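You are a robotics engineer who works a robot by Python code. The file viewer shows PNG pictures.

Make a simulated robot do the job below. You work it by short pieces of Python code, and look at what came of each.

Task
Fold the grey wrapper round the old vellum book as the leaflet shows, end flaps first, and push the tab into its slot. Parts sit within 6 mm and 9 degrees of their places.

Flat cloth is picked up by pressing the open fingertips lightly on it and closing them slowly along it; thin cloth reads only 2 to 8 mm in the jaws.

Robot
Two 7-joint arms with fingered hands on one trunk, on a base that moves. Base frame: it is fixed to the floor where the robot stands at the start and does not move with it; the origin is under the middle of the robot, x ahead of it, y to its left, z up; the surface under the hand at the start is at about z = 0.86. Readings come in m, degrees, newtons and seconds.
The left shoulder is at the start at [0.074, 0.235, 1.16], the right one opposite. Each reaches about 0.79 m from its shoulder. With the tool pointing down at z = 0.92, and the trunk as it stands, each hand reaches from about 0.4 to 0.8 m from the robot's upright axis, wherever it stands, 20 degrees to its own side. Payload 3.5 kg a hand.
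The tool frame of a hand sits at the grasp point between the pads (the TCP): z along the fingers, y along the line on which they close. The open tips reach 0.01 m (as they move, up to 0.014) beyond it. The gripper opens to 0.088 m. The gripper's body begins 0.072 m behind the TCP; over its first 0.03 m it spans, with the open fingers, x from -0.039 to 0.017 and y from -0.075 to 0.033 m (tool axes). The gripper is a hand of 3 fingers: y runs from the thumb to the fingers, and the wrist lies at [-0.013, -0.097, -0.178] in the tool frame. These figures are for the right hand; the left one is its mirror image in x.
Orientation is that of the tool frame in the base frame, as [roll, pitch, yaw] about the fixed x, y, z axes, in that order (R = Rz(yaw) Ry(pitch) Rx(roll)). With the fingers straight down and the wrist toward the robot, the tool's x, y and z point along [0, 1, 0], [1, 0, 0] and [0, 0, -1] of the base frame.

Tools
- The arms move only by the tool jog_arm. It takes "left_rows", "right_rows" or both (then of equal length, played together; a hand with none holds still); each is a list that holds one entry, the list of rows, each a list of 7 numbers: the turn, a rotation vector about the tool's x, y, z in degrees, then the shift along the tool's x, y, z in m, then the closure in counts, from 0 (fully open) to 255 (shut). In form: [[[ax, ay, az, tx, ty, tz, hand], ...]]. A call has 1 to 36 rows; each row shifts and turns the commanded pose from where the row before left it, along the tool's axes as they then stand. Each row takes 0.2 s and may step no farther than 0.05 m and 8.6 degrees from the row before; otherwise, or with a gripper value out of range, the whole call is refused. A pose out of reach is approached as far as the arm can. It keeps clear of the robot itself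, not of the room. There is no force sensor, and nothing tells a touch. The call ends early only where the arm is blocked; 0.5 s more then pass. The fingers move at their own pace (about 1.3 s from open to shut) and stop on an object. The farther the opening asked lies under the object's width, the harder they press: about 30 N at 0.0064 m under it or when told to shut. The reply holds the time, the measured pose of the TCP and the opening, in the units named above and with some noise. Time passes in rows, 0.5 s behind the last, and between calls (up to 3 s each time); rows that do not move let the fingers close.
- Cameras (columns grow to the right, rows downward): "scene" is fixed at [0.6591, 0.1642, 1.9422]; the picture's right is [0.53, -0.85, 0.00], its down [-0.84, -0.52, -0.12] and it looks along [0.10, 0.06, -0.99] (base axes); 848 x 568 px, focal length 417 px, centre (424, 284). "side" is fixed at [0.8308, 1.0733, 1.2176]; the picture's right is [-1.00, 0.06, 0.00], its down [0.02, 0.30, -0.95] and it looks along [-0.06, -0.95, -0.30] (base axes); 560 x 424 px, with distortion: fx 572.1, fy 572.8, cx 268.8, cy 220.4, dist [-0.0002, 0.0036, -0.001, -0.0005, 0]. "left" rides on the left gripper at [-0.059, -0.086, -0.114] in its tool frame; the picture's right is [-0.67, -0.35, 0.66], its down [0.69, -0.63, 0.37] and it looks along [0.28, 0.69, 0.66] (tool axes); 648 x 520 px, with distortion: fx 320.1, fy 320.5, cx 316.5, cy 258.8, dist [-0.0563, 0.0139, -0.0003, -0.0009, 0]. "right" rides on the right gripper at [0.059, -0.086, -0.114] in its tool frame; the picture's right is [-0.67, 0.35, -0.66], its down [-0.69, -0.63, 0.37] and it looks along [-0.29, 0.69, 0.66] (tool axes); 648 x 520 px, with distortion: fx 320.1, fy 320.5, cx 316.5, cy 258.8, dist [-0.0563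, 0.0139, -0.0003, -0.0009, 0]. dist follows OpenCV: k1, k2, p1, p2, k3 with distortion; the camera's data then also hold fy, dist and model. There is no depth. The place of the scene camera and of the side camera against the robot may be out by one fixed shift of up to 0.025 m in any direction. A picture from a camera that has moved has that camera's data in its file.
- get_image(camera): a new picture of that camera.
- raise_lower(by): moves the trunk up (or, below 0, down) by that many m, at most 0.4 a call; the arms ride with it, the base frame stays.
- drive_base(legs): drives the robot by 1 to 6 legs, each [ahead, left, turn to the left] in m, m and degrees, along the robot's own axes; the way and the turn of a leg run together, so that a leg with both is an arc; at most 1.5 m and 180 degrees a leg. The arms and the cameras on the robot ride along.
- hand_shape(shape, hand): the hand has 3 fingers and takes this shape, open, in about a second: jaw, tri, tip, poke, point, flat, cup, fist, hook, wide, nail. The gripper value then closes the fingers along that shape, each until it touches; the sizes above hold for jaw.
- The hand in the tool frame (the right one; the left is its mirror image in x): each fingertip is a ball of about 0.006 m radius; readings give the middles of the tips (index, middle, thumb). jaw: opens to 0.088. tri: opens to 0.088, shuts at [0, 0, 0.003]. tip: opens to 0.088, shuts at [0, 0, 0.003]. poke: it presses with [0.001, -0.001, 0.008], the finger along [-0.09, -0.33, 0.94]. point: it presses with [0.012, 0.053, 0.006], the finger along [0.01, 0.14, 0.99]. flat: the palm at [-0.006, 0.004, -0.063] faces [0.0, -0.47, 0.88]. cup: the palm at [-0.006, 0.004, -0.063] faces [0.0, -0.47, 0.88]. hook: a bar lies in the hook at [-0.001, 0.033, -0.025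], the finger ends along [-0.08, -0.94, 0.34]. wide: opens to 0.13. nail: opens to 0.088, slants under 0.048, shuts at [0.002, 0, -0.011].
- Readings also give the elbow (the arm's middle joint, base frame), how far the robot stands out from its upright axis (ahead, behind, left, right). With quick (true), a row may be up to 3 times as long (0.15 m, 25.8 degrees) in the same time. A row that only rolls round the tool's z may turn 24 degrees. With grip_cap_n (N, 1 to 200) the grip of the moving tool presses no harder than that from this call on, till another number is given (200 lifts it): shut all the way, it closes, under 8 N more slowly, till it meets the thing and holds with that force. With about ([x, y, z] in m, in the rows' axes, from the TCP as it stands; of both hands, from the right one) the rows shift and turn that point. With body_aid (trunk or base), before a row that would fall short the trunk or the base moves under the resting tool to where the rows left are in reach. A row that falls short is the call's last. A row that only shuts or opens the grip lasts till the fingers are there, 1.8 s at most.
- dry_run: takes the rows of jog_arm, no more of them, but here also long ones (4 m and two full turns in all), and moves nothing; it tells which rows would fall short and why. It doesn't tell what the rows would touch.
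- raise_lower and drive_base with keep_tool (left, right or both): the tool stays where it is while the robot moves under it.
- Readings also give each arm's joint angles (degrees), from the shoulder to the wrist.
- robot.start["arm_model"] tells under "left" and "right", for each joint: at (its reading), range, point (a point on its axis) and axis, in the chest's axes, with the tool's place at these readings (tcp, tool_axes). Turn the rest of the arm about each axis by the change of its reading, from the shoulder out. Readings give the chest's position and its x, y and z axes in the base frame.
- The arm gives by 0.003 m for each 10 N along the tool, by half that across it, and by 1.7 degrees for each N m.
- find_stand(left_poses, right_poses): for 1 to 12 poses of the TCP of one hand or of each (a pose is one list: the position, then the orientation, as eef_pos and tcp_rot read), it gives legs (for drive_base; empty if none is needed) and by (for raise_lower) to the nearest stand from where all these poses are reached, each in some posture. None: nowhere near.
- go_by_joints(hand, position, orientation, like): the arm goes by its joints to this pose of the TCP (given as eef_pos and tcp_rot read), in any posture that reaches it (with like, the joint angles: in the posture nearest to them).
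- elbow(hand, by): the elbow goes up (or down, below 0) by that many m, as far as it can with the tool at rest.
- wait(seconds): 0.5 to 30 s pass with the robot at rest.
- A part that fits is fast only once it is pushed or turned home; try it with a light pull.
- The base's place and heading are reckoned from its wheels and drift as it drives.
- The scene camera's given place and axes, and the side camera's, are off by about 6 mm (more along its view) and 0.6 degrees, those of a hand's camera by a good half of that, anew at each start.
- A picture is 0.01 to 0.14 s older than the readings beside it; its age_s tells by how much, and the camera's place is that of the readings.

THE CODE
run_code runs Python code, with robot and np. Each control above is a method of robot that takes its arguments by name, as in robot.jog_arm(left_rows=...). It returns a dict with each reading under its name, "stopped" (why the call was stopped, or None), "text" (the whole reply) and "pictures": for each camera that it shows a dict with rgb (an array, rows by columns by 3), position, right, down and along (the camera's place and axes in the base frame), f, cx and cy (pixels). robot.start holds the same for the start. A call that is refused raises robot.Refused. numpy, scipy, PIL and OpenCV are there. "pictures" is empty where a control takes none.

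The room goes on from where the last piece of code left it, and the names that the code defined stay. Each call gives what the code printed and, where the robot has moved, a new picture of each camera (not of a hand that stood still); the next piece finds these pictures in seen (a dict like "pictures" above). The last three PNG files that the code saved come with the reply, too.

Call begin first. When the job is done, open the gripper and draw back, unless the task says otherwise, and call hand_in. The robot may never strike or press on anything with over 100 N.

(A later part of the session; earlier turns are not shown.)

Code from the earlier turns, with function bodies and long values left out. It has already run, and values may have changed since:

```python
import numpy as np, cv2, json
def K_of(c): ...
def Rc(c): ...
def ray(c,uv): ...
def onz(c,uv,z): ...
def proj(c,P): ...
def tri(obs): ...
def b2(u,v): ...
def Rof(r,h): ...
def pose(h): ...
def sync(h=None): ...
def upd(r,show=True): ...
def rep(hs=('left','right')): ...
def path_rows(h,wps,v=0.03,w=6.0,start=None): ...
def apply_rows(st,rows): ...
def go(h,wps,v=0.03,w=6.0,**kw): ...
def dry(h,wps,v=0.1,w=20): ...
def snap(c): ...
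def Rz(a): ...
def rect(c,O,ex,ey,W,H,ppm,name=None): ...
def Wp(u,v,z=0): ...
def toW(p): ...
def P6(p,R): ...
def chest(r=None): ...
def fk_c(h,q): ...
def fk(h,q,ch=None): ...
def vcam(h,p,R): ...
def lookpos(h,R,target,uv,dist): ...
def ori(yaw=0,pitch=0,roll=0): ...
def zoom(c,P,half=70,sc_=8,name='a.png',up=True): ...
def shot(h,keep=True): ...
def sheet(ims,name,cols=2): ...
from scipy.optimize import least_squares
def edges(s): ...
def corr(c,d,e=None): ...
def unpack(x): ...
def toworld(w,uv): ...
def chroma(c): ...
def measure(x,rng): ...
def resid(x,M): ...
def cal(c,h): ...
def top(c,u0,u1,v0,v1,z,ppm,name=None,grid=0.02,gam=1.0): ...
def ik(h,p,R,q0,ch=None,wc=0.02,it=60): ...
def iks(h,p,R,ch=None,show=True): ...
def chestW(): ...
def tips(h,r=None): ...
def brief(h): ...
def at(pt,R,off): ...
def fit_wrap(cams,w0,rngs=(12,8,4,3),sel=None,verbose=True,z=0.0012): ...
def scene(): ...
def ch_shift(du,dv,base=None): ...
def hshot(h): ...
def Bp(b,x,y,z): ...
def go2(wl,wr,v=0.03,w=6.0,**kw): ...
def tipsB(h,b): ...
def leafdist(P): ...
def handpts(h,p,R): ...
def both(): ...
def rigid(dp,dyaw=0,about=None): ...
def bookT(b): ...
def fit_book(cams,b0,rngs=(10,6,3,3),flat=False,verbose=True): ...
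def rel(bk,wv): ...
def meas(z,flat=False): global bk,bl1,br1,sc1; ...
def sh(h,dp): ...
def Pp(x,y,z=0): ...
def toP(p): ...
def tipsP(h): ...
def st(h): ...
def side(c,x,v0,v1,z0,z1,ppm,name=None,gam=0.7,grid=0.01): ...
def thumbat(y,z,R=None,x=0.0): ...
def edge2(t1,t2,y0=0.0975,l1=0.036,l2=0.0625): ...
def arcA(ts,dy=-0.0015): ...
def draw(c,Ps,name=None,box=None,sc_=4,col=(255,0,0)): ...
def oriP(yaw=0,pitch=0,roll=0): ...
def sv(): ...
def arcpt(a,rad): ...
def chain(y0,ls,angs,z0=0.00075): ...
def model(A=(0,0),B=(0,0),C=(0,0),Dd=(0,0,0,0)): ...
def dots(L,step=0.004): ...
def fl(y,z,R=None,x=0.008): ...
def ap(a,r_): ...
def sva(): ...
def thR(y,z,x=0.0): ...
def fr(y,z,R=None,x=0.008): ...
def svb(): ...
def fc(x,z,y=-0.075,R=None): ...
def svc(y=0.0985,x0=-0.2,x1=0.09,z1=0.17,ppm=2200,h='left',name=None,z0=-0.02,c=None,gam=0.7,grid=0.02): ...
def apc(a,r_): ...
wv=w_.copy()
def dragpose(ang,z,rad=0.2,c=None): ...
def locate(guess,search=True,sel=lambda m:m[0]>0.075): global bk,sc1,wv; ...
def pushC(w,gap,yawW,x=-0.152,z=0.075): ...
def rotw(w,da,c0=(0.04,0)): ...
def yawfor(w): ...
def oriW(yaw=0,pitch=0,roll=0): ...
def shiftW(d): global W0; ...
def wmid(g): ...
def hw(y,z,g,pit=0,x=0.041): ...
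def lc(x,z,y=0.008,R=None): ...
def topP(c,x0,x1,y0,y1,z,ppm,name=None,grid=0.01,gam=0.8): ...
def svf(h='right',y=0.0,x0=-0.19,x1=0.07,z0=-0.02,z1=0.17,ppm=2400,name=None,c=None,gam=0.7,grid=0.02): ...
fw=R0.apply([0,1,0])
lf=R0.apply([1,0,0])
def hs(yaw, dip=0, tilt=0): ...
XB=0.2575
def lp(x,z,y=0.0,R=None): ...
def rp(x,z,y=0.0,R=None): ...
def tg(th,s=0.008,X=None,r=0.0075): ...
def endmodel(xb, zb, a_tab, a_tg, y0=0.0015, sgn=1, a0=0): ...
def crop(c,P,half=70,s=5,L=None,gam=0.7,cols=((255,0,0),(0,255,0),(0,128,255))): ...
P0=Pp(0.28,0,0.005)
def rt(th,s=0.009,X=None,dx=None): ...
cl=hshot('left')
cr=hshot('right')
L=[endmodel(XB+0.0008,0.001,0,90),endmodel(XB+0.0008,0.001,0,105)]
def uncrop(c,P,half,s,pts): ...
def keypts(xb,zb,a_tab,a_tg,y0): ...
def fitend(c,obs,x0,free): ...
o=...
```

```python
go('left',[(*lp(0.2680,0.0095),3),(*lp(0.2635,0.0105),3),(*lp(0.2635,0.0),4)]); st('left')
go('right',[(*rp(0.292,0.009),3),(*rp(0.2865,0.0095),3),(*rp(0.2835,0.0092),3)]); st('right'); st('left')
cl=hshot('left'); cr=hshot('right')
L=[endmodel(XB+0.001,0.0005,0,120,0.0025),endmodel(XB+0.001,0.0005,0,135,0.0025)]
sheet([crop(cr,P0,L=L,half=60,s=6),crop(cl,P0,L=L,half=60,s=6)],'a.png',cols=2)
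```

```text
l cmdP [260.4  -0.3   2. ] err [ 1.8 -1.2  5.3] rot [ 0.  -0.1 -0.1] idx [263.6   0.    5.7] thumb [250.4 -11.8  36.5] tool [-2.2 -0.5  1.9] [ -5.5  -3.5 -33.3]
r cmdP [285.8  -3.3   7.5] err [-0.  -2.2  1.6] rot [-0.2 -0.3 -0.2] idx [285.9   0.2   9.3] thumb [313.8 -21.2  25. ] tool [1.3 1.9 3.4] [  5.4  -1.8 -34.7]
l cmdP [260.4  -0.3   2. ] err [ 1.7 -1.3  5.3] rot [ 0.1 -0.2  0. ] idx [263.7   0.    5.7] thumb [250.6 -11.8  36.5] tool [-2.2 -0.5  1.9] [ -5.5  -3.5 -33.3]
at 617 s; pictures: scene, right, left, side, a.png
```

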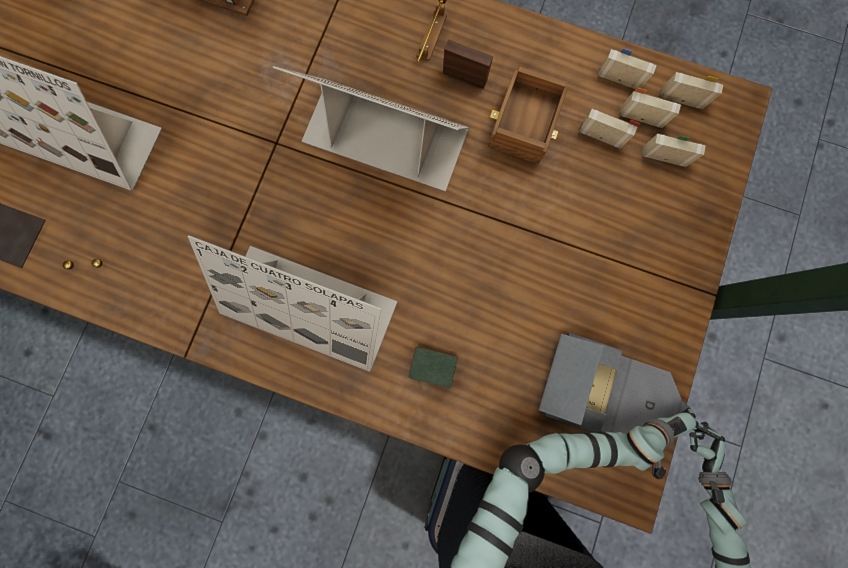

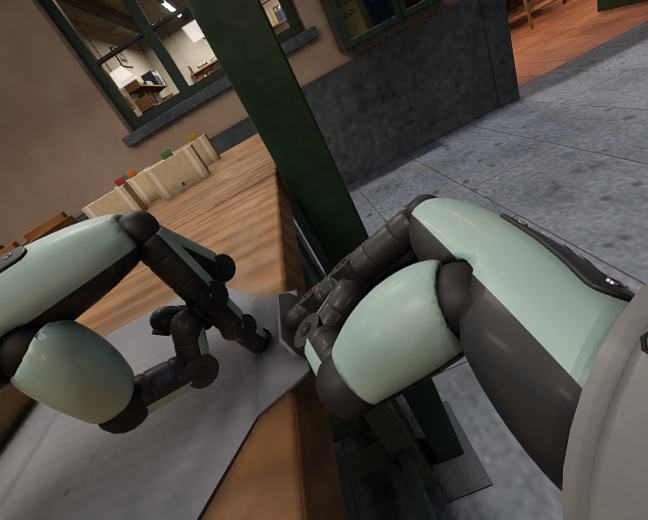

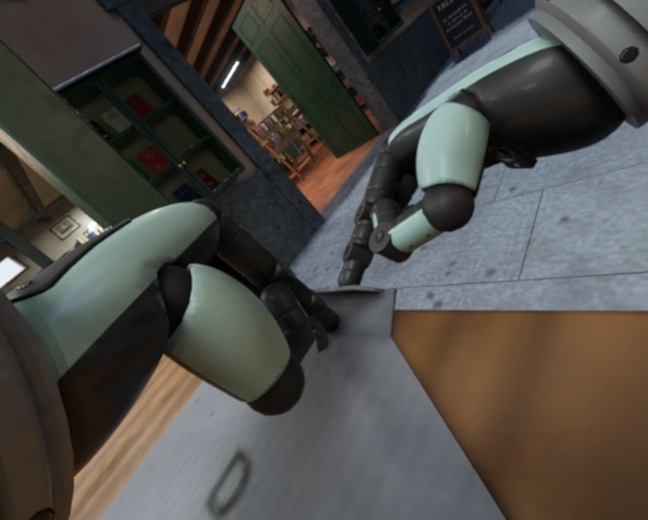

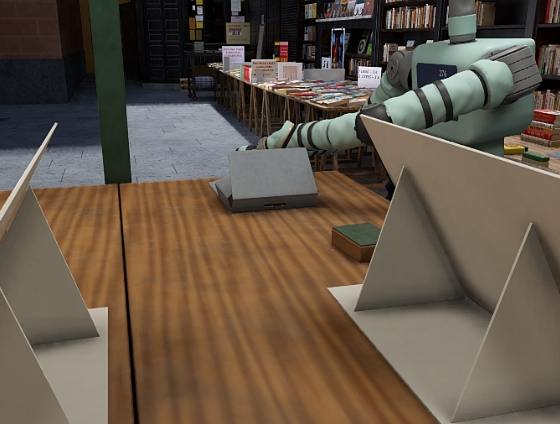

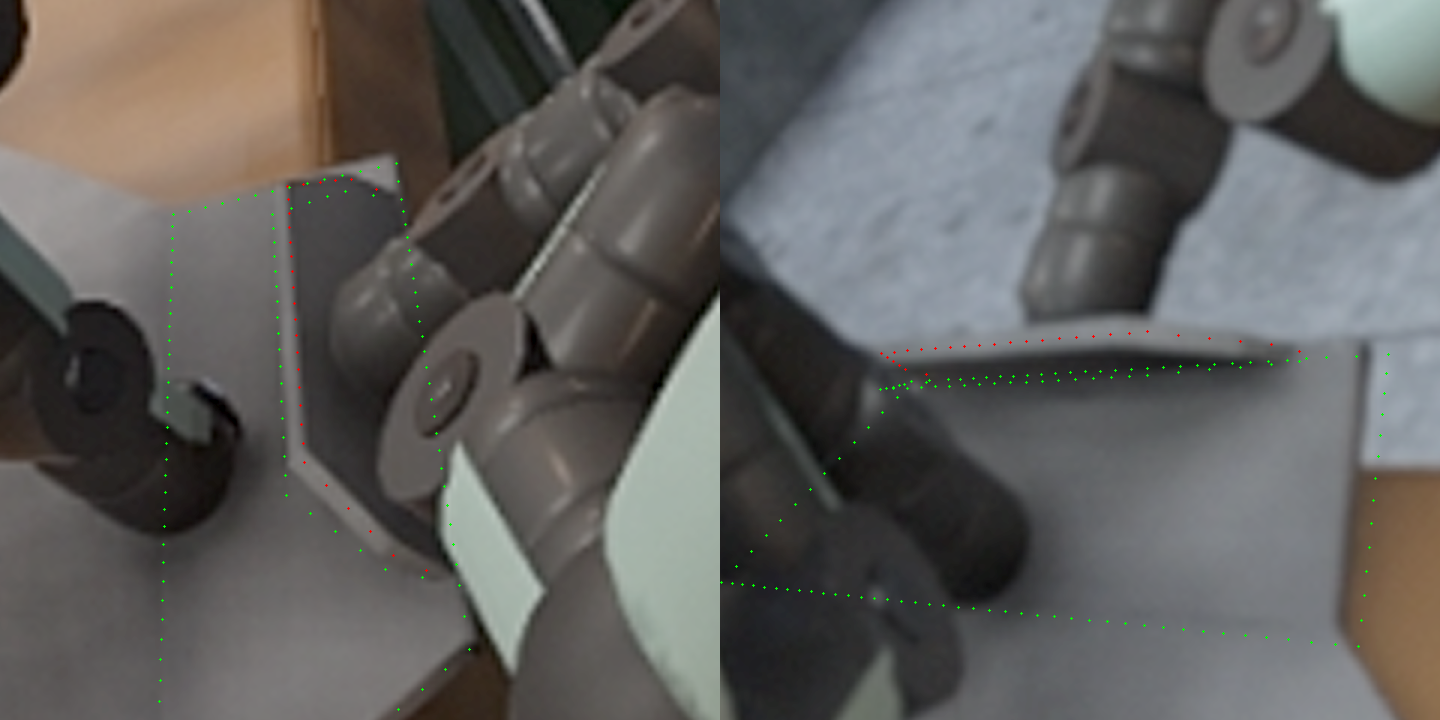

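```python
go('right',[(*rp(0.2808,0.0092),3)]); st('right'); st('left')
cl=hshot('left'); cr=hshot('right')
sheet([crop(cr,P0,L=L,half=60,s=6),crop(cl,P0,L=L,half=60,s=6)],'a.png',cols=2)
```

```text
r cmdP [283.1  -3.3   7.5] err [ 0.9 -0.8  2. ] rot [-0.2 -0.3 -0.2] idx [280.8  -2.5  10.5] thumb [308.8 -20.9  24.2] tool [ 1.7 -1.7  2.2] [  4.4  -2.8 -33.9]
l cmdP [260.4  -0.3   2. ] err [2.5 0.7 6.5] rot [ 0.1 -0.2  0. ] idx [263.3   3.1   6.8] thumb [248.6 -11.1  37.7] tool [-1.6  2.   3.1] [ -5.5  -3.5 -33.3]
at 619 s; pictures: scene, right, side, a.png
```

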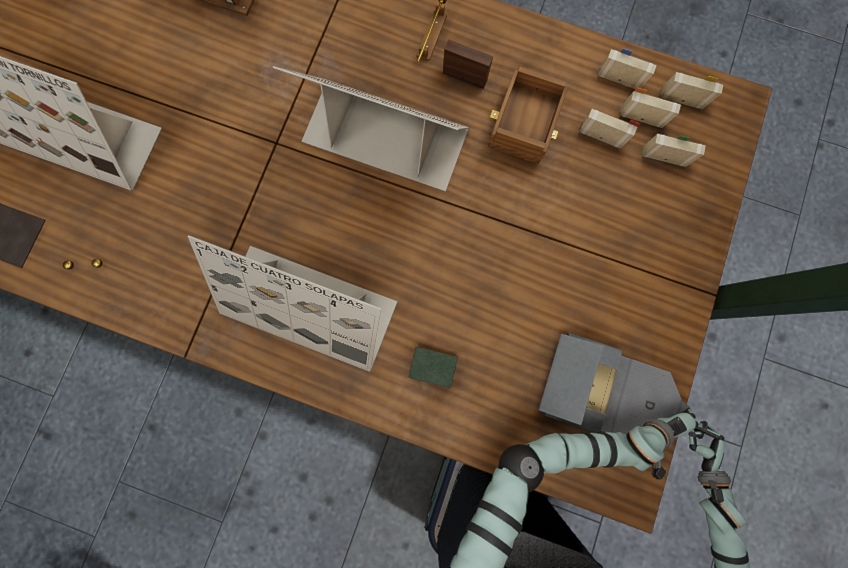

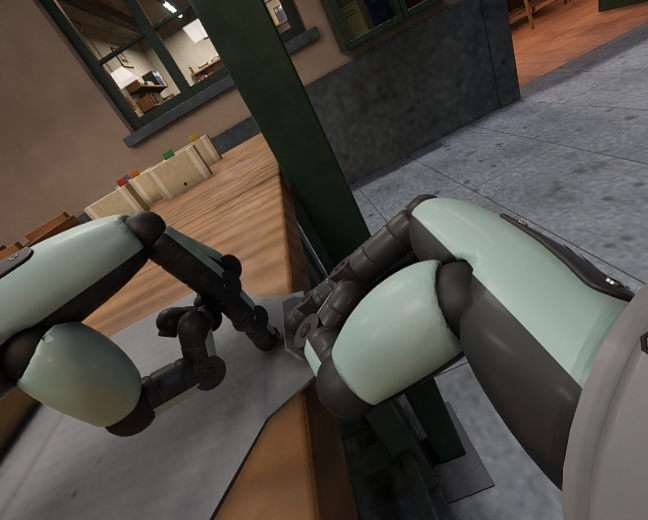

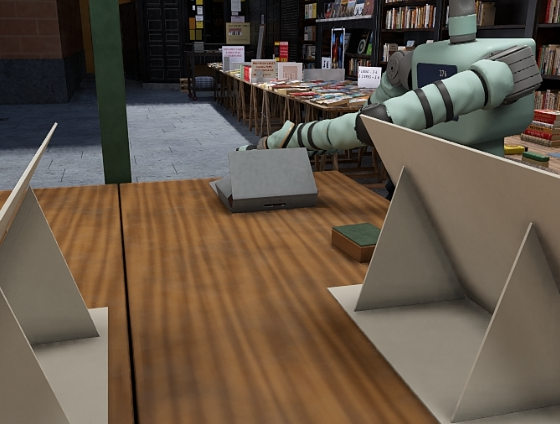

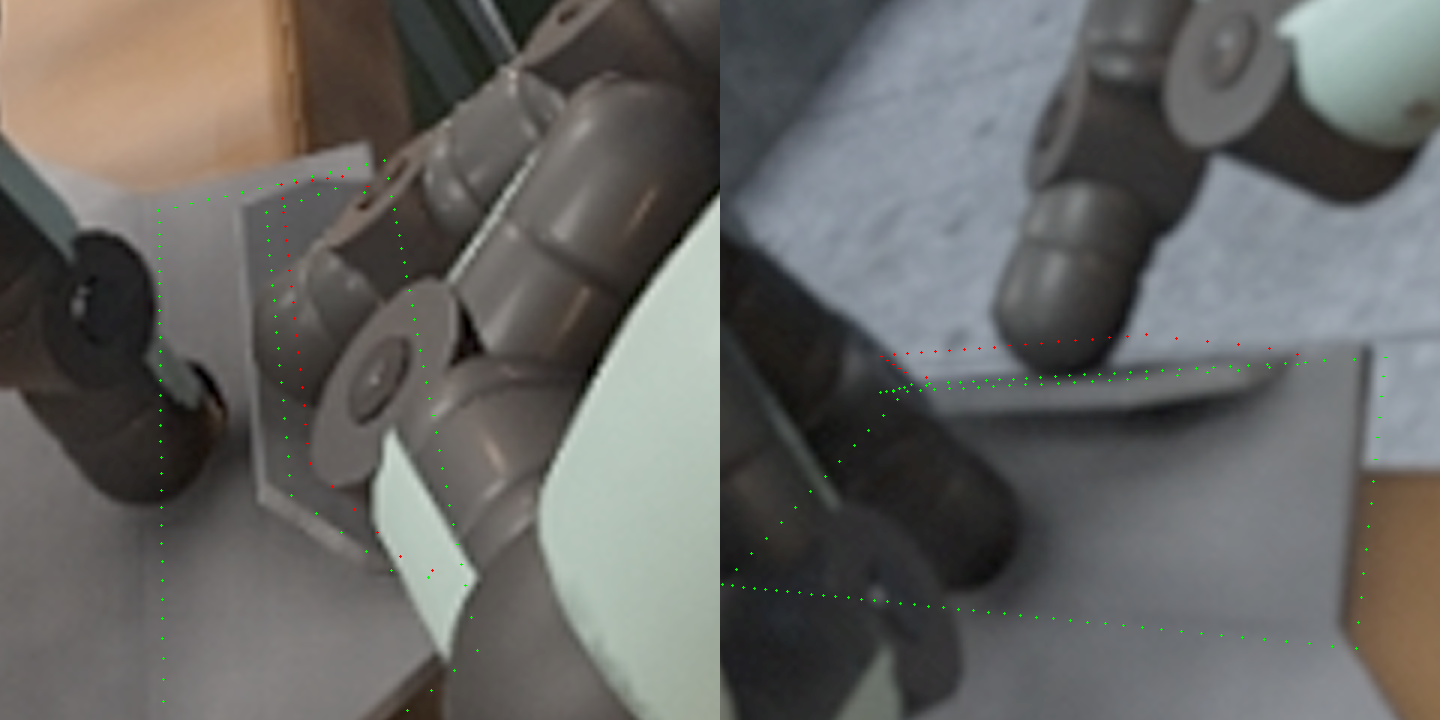

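```python
go('right',[(*rp(0.292,0.0105),3),(*rp(0.305,0.0095),3)]); st('right'); st('left')
cl=hshot('left'); cr=hshot('right')
L=[endmodel(XB+0.001,0.0005,0,90,0.0025),endmodel(XB+0.001,0.0005,0,105,0.0025)]
sheet([crop(cr,P0,L=L,half=60,s=6),crop(cl,P0,L=L,half=60,s=6)],'a.png',cols=2)
```

```text
r cmdP [307.3  -3.3   7.8] err [-0.3  0.4  0.7] rot [-0.2 -0.2  0.2] idx [304.7  -0.9  10.4] thumb [332.7 -21.5  24.1] tool [2.8 1.1 2.5] [  5.1  -2.1 -34.6]
l cmdP [260.4  -0.3   2. ] err [2.8 0.3 6.1] rot [ 0.1 -0.2  0. ] idx [263.2   2.7   6. ] thumb [249.  -10.8  37.3] tool [-1.8  1.1  3.1] [ -5.5  -3.5 -33.3]
at 620 s; pictures: scene, right, side, a.png
```

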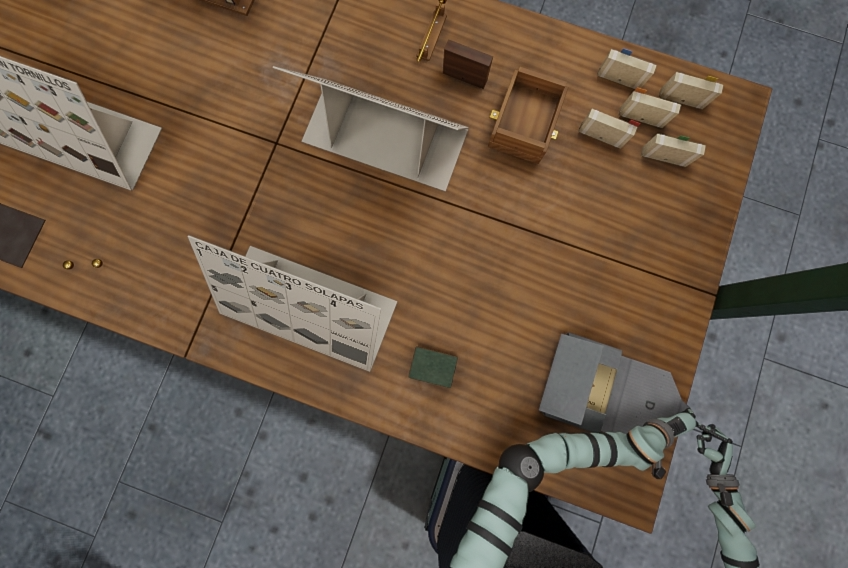

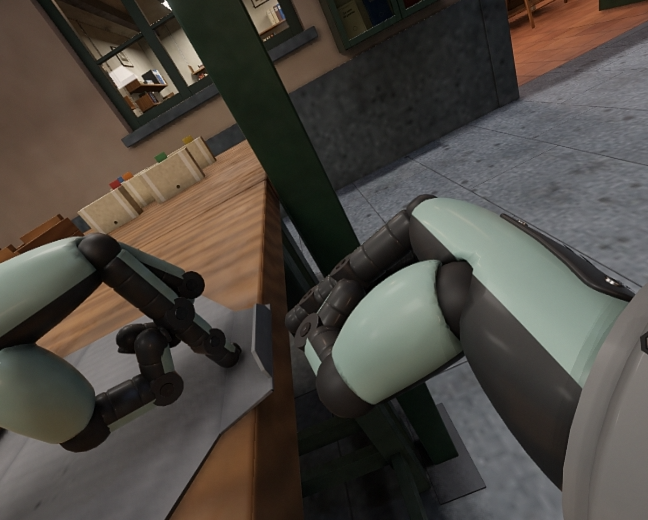

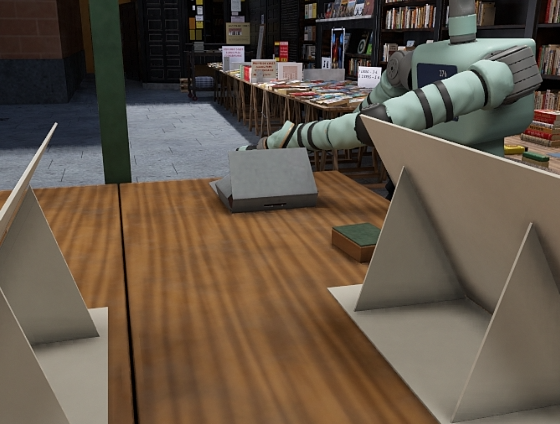

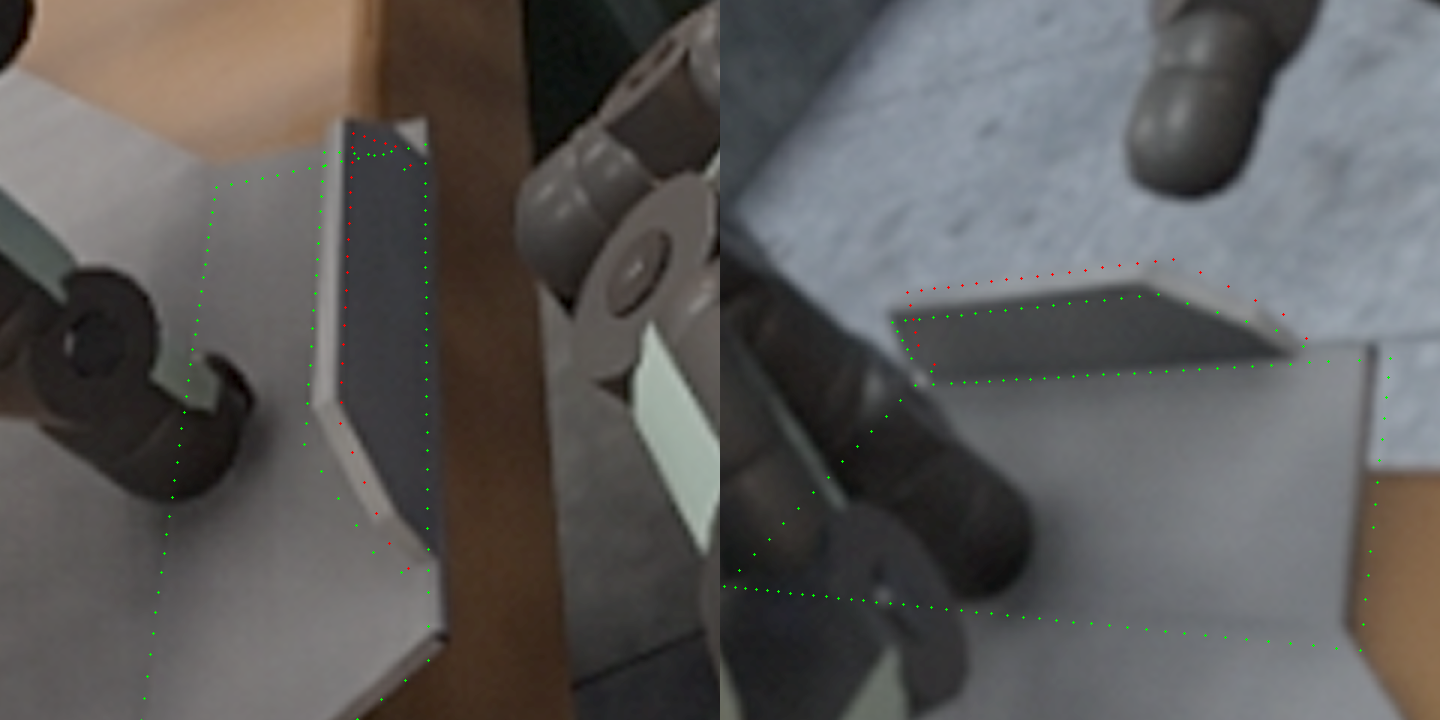

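```python
o=dict(zip(['tipN','tipF','shN','tabN','tabF'],uncrop(cr,P0,60,6,[(323,402),(338,120),(378,520),(446,638),(428,122)])))
fitend(cr,o,[XB,0.00075,0,95,0.0015],[0,1,3,4])
o=dict(zip(['tipN','tipF','shN','tabN','crN'],uncrop(cl,P0,60,6,[(1155-720,277),(887-720,308),(1268-720,322),(1375-720,346),(1349-720,632)])))
fitend(cl,o,[XB,0.00075,0,95,0.0015],[0,1,3,4])
```

```text
[260.7   3.1   0.  100.    2. ] rms 0.64
[259.7   0.4   0.  102.6   4.2] rms 0.36
at 620 s; pictures: none, as the robot has not moved
```

```python
go('left',[(*lp(0.2625,0.012),3),(*lp(0.255,0.025),3),(*lp(0.205,0.025),8),(*lp(0.205,0.001),6)]); st('left')
RV=oriW(55,18,0)
fd=RV.apply([-0.09,-0.33,0.94]); print('finger',np.round([fd@fw,fd@lf,fd[2]],2))
w=[(*rp(0.32,0.02),3),(*rp(0.33,0.06),5),(*rp(0.31,0.06,0,RV),14),(*rp(0.274,0.035,0.002,RV),7)]
print(dry('right',w)); go('right',w); st('right'); rep()
cl=hshot('left'); cr=hshot('right')
sheet([crop(cr,P0,L=L,half=90,s=4),crop(cl,P0,L=L,half=90,s=4)],'a.png',cols=2)
```

```text
l cmdP [201.9  -0.3   3. ] err [1.8 1.  4.9] rot [ 0.1 -0.2  0. ] idx [203.6   0.5   5.2] thumb [189.8 -11.8  37.1] tool [-2.2 -0.3  3.2] [ -5.5  -3.5 -33.3]
finger [ 0.06 -0.07 -1.  ]
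every row is in reach
right fingertips at the last pose, as now bent (base frame): [[0.836, -0.491, 0.896], [0.839, -0.511, 0.936], [0.828, -0.503, 0.93]]
r cmdP [277.6   2.9  37.4] err [ 1.8  2.6 -0.1] rot [-0.1 -0.1 -0.3] idx [271.9   3.4  35.3] thumb [282.4  -6.9  69.5] tool [2.8 1.1 2.5] [  5.1  -2.1 -34.6]
left p [ 0.8199 -0.4214  0.8688] rot [154.9, 7.8, 57.5] open 0.0002 err mm [2.  1.3 5.8] deg 0.24 q [76.5, 19.5, -77.1, 76.4, 30.6, -32.5, 74.1] elb [0.5347, -0.0787, 1.0486]
right p [ 0.8386 -0.493   0.8973] rot [162.0, 0.1, 157.3] open 0.0002 err mm [ 1.2  2.9 -0.1] deg 0.31 q [84.2, 74.3, -98.7, 92.3, -20.6, 22.0, 94.1] elb [0.5959, -0.7901, 1.1779]
t 631.0 base [0.2432, -0.3912, 12.3] chest [0.2501, -0.3881, 1.1473] [0.9667, 0.2128, -0.1419]
at 631 s; pictures: scene, right, left, side, a.png
```

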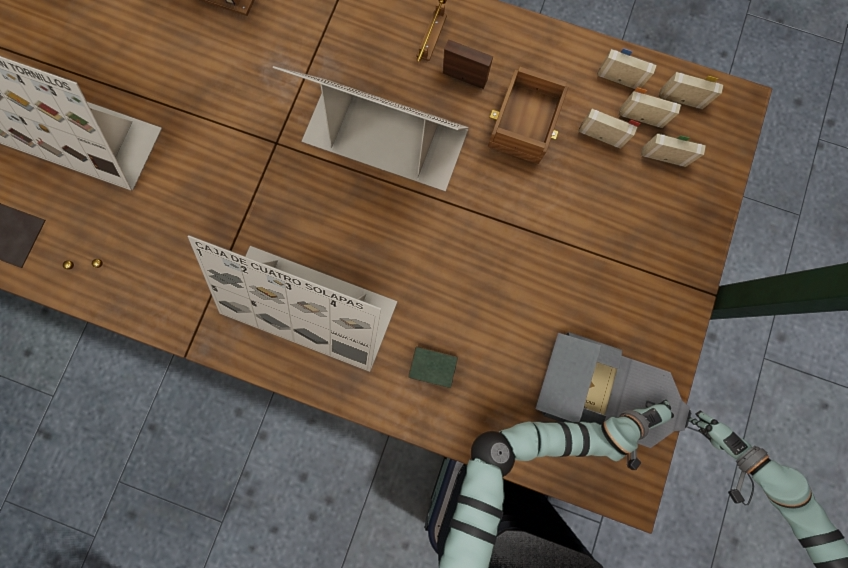

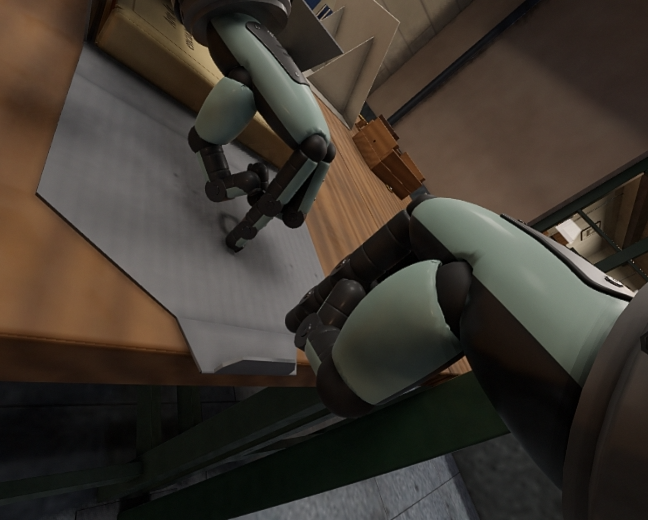

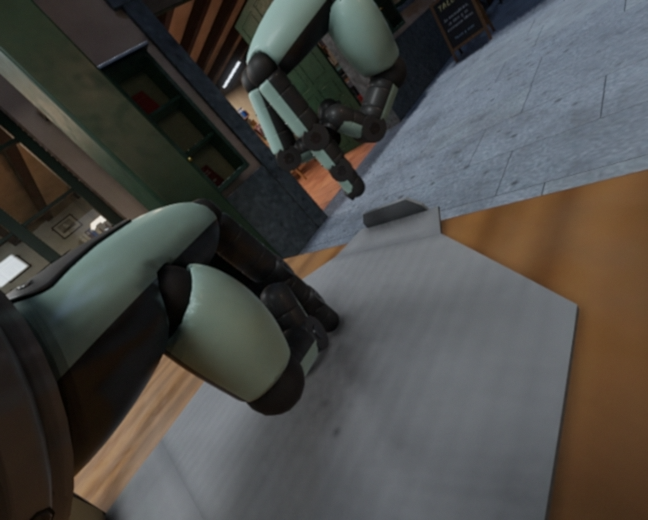

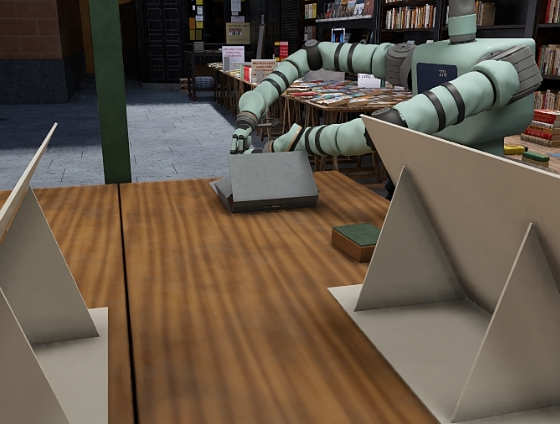

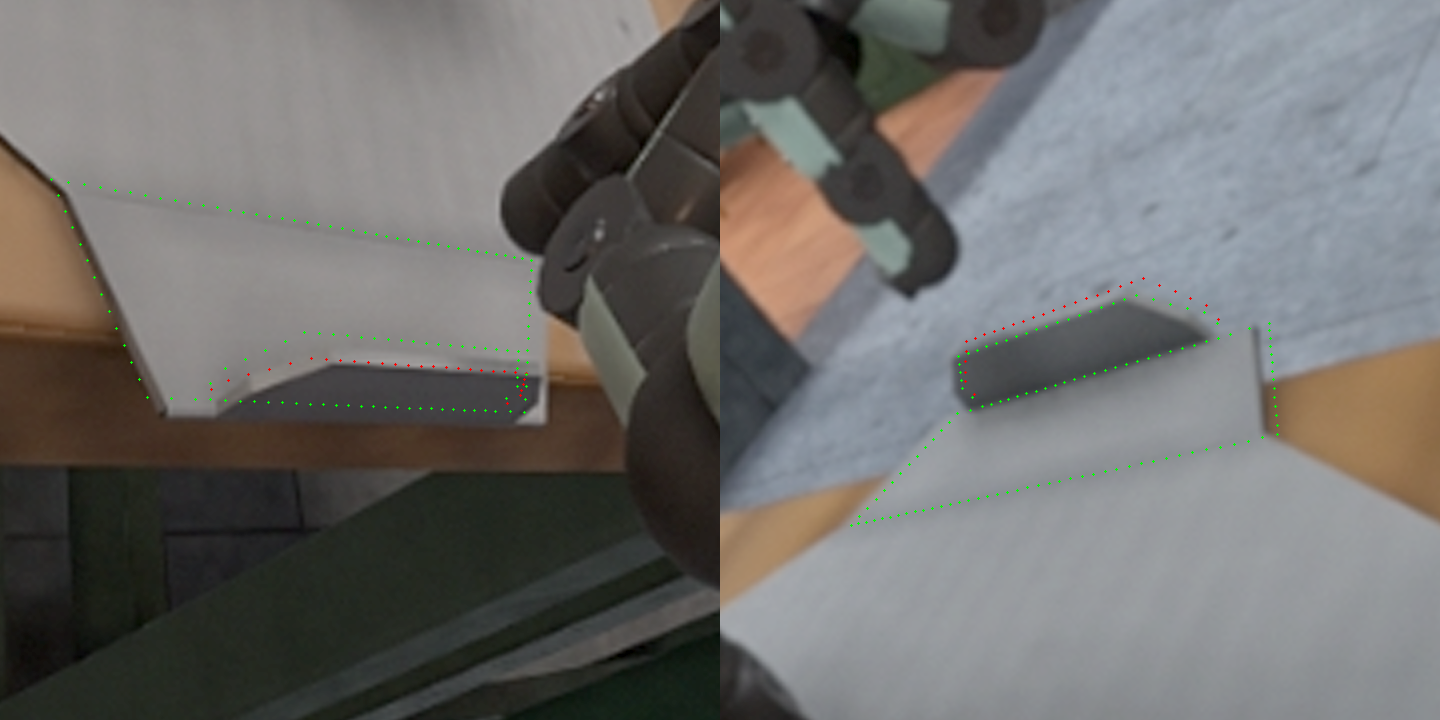

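```python
r=robot.elbow(hand='left',by=0.07); upd(r,False); print(r['text'][:300]); rep(('left',)); st('left')
c=scene(); print(fit_wrap([c],wv,sel=lambda m:m[0]>0.075))
zoom(c,Pp(0.08,0,0.03),half=110,sc_=5,name='a.png');
```

```text
t: 632.0
left_eef_pos: [0.8207, -0.4219, 0.868]
left_tcp_rot: [154.9, 7.8, 57.6]
left_opening: 0.0002
left_shape: poke
left_fingertips: [[-0.0012, -0.0007, 0.0019], [0.0074, -0.0028, -0.0407], [-0.0055, -0.0035, -0.0333]]
left_joint angles: [91.1, 20.3, -98.0, 76.7, 15.6, -27.5, 108.9]
left_elbow: [
left p [ 0.8207 -0.4219  0.868 ] rot [154.9, 7.8, 57.6] open 0.0002 err mm [2.8 0.8 5. ] deg 0.22 q [91.1, 20.3, -98.0, 76.7, 15.6, -27.5, 108.9] elb [0.5532, -0.0934, 1.1139]
t 632.0 base [0.2433, -0.3912, 12.3] chest [0.2534, -0.3892, 1.1484] [0.9664, 0.2129, -0.1444]
l cmdP [201.9  -0.3   3. ] err [2.9 0.2 5. ] rot [ 0.1 -0.2  0. ] idx [202.9   1.8   6.2] thumb [190.6 -10.6  37.2] tool [-1.2 -0.7  1.9] [ -5.5  -3.5 -33.3]
wrap [-112.9 -136.7  -90.2] [54] rms 0.18
[ -0.1129  -0.1367 -90.2289]
at 632 s; pictures: scene, side, a.png
```

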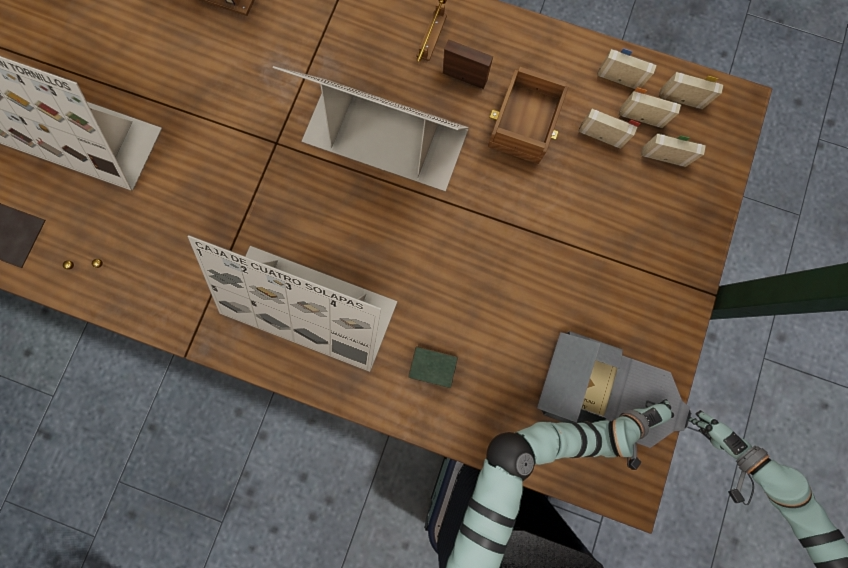

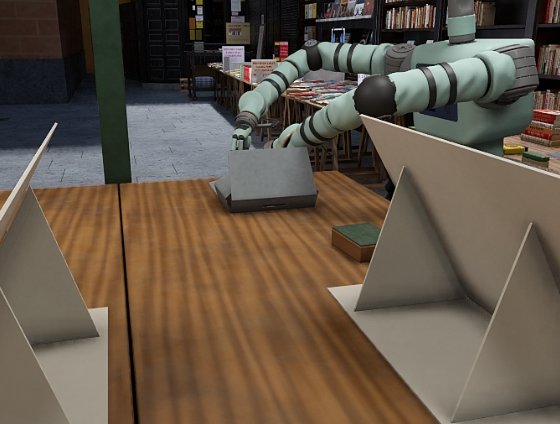

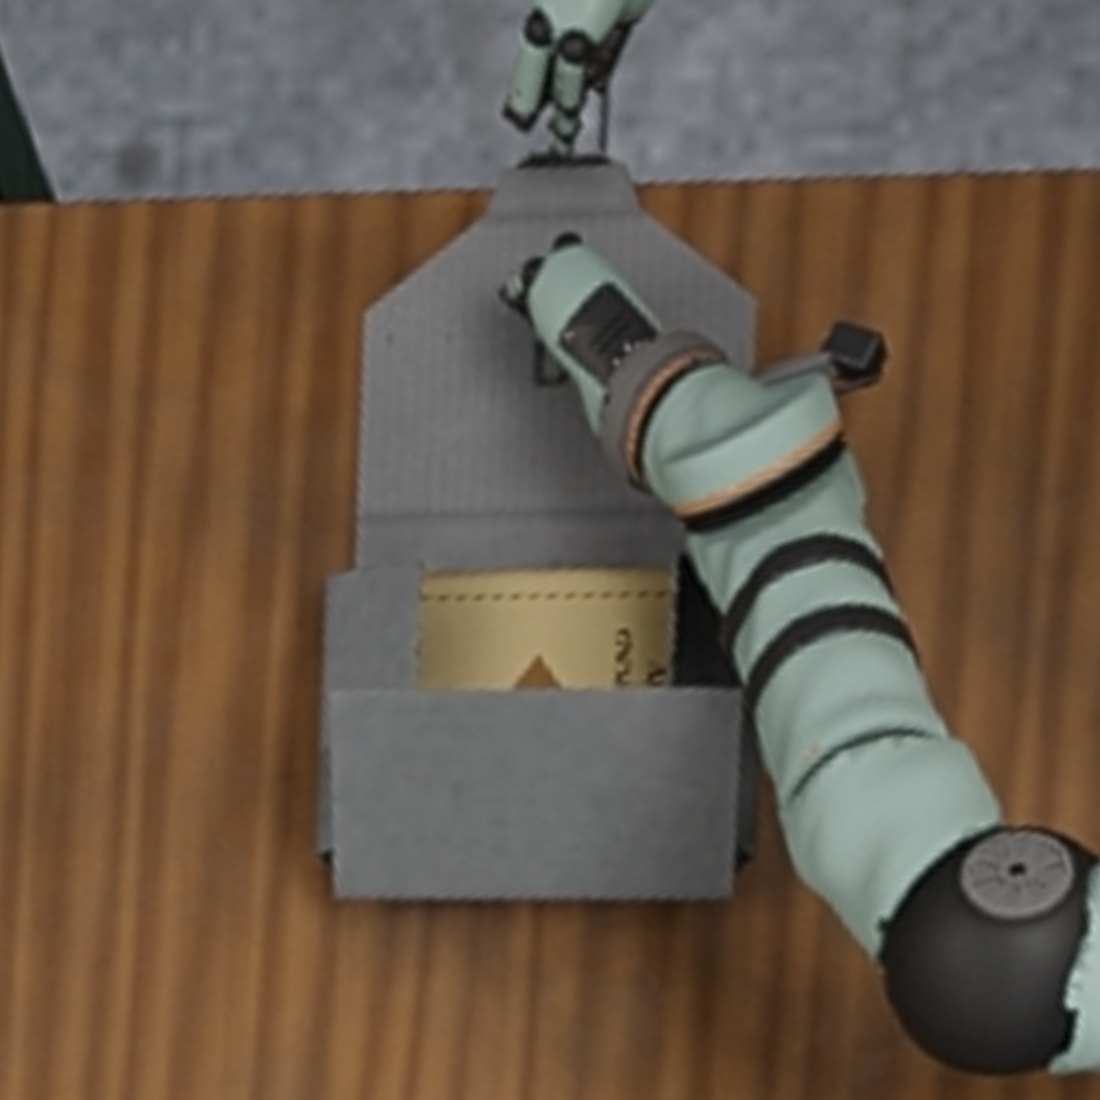

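```python
RP2=oriW(-38,15,0)
w=[(*lp(0.205,0.025),4),(*lp(0.222,0.03,-0.035,RP2),8),(*lp(0.222,0.001,-0.035,RP2),7)]
print(dry('left',w)); go('left',w); st('left'); rep(('left',))
c=scene(); w1=fit_wrap([c],wv,sel=lambda m:m[0]>0.075)
zoom(c,Pp(0.08,0,0.03),half=110,sc_=5,name='a.png');
```

```text
every row is in reach
left fingertips at the last pose, as now bent (base frame): [[0.789, -0.448, 0.861], [0.782, -0.435, 0.901], [0.778, -0.446, 0.895]]
l cmdP [219.5 -35.5   3.6] err [3.2 0.8 6.8] rot [-0.5 -0.3  0.2] idx [221.1 -33.    8.1] thumb [215.4 -45.2  41.6] tool [-2.4  0.2  2.5] [ -5.5  -3.5 -33.3]
left p [ 0.7903 -0.446   0.8704] rot [164.5, 0.2, 64.8] open 0.0002 err mm [3.  1.5 6.8] deg 0.58 q [105.2, 11.7, -108.5, 79.5, 43.0, -42.8, 110.6] elb [0.5626, -0.1554, 1.174]
t 636.2 base [0.2432, -0.3912, 12.3] chest [0.2515, -0.3896, 1.1477] [0.9667, 0.2128, -0.1421]
wrap [-112.7 -136.4  -90.3] [45] rms 0.22
at 636 s; pictures: scene, left, side, a.png
```

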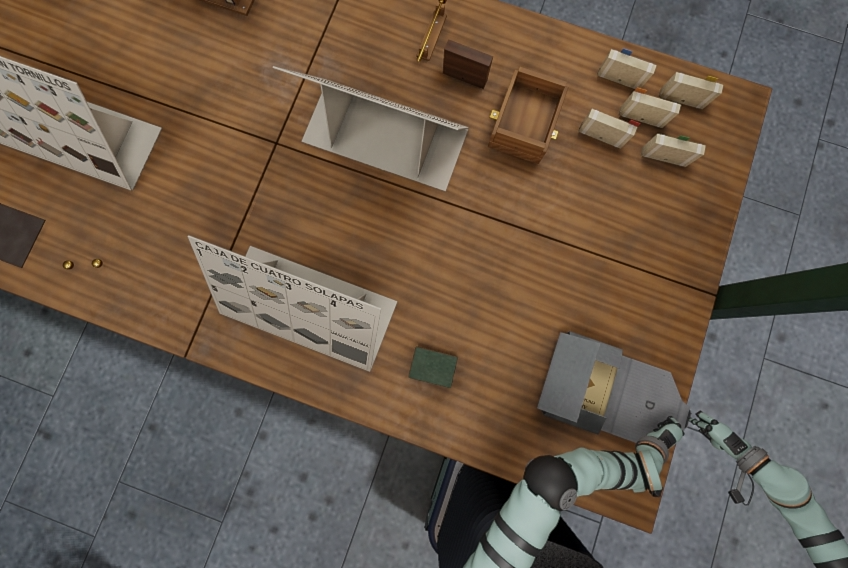

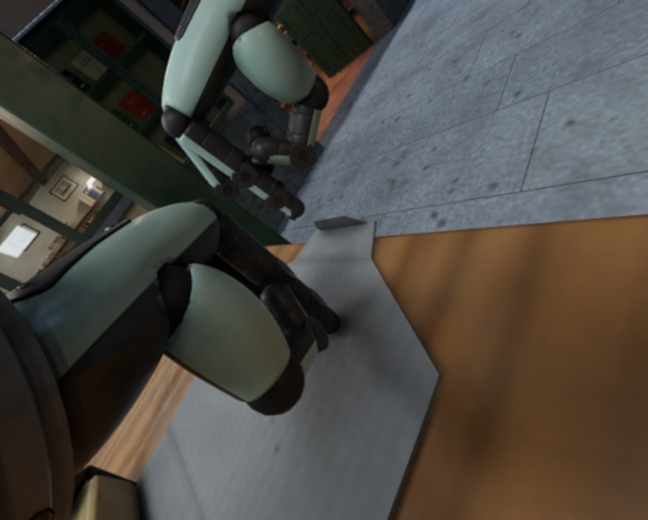

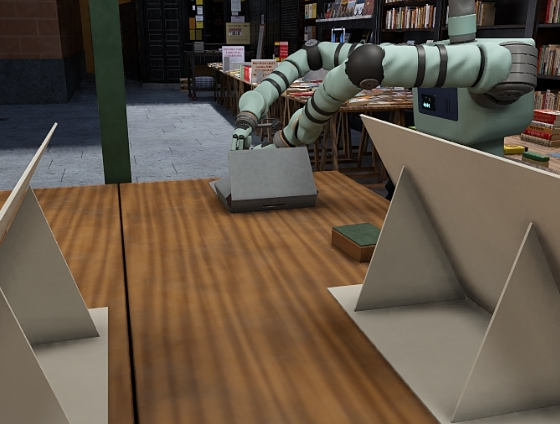

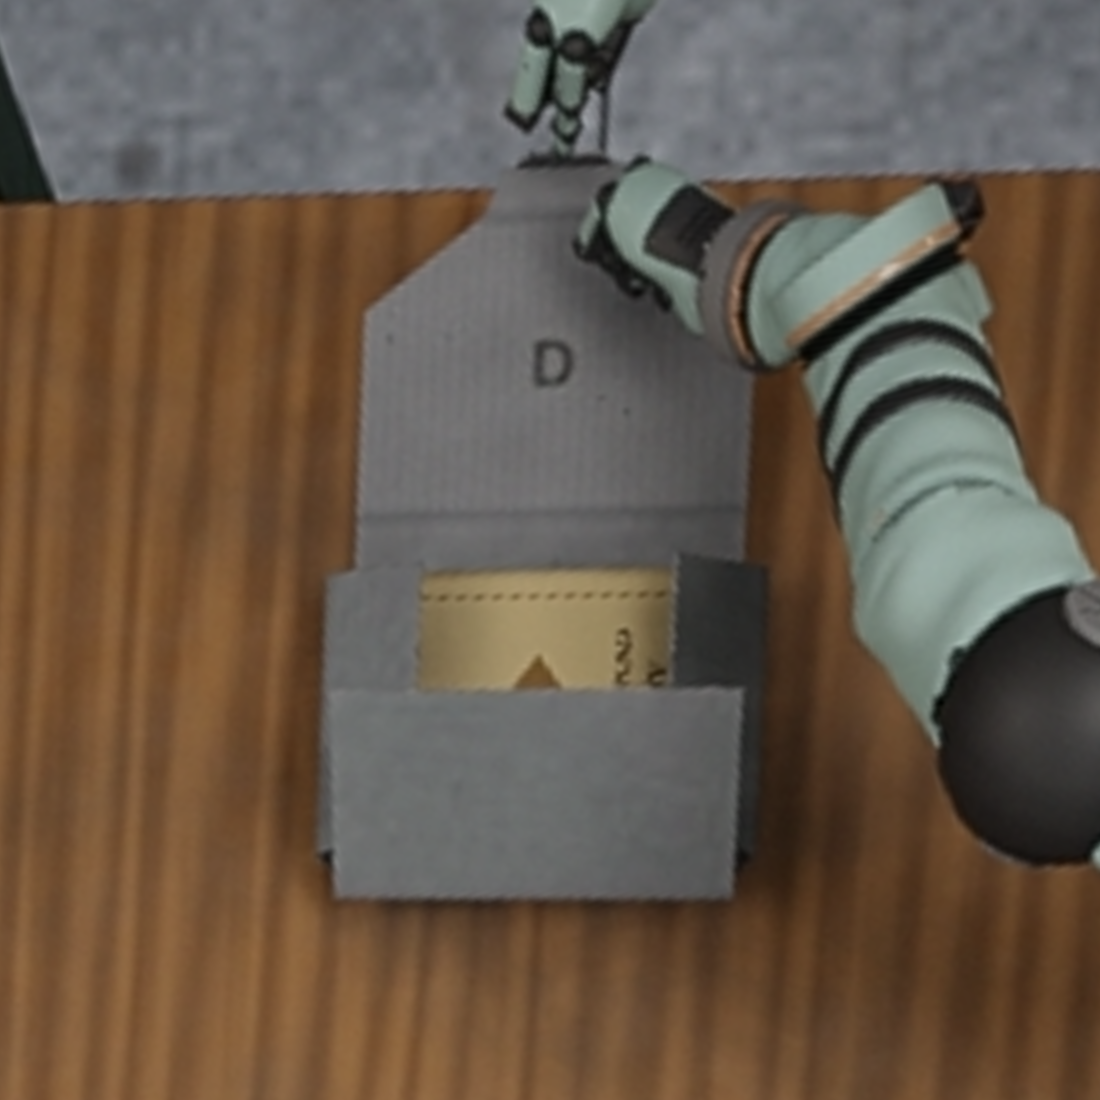

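```python
w=[(*rp(0.2725,0.022,0.003,RV),3),(*rp(0.2725,0.0115,0.003,RV),4)]
print(dry('right',w)); go('right',w); st('right')
ims=[]
def pair(angs,half=50,s=5):
    global cl,cr
    cl=hshot('left'); cr=hshot('right')
    L=[endmodel(XB+0.0015,0.0005,0,a,0.0045) for a in angs]
    return [crop(cr,Pp(0.283,0.003,0.005),L=L,half=half,s=s),crop(cl,Pp(0.283,0.003,0.005),L=L,half=half,s=s)]
a0=pair((90,105))
go('right',[(*rp(0.278,0.0115,0.003,RV),3),(*rp(0.2805,0.0115,0.003,RV),3)]); st('right')
a1=pair((50,70))
go('right',[(*rp(0.2725,0.0115,0.003,RV),4)]); st('right')
a2=pair((90,105))
sheet([a0[0],a1[0],a2[0],a0[1],a1[1],a2[1]],'a.png',cols=3)
```

```text
every row is in reach
right fingertips at the last pose, as now bent (base frame): [[0.837, -0.49, 0.872], [0.839, -0.509, 0.912], [0.829, -0.502, 0.907]]
r cmdP [276.1   3.9  13.9] err [-0.1  2.4  1. ] rot [-0.1 -0.1 -0.3] idx [270.6   2.6  12.9] thumb [281.1  -7.7  47.1] tool [2.8 1.1 2.5] [  5.1  -2.1 -34.6]
r cmdP [284.1   3.9  13.9] err [0.2 3.5 0.8] rot [-0.1 -0.1 -0.2] idx [277.6   2.9  12.7] thumb [288.   -7.4  46.9] tool [2.8 1.1 2.5] [  5.1  -2.1 -34.6]
r cmdP [276.1   3.9  13.9] err [1.2 3.4 0.2] rot [-0.1 -0.1 -0.3] idx [269.6   3.9  12.1] thumb [280.   -6.5  46.3] tool [2.8 1.1 2.5] [  5.1  -2.1 -34.6]
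at 641 s; pictures: scene, right, side, a.png
```

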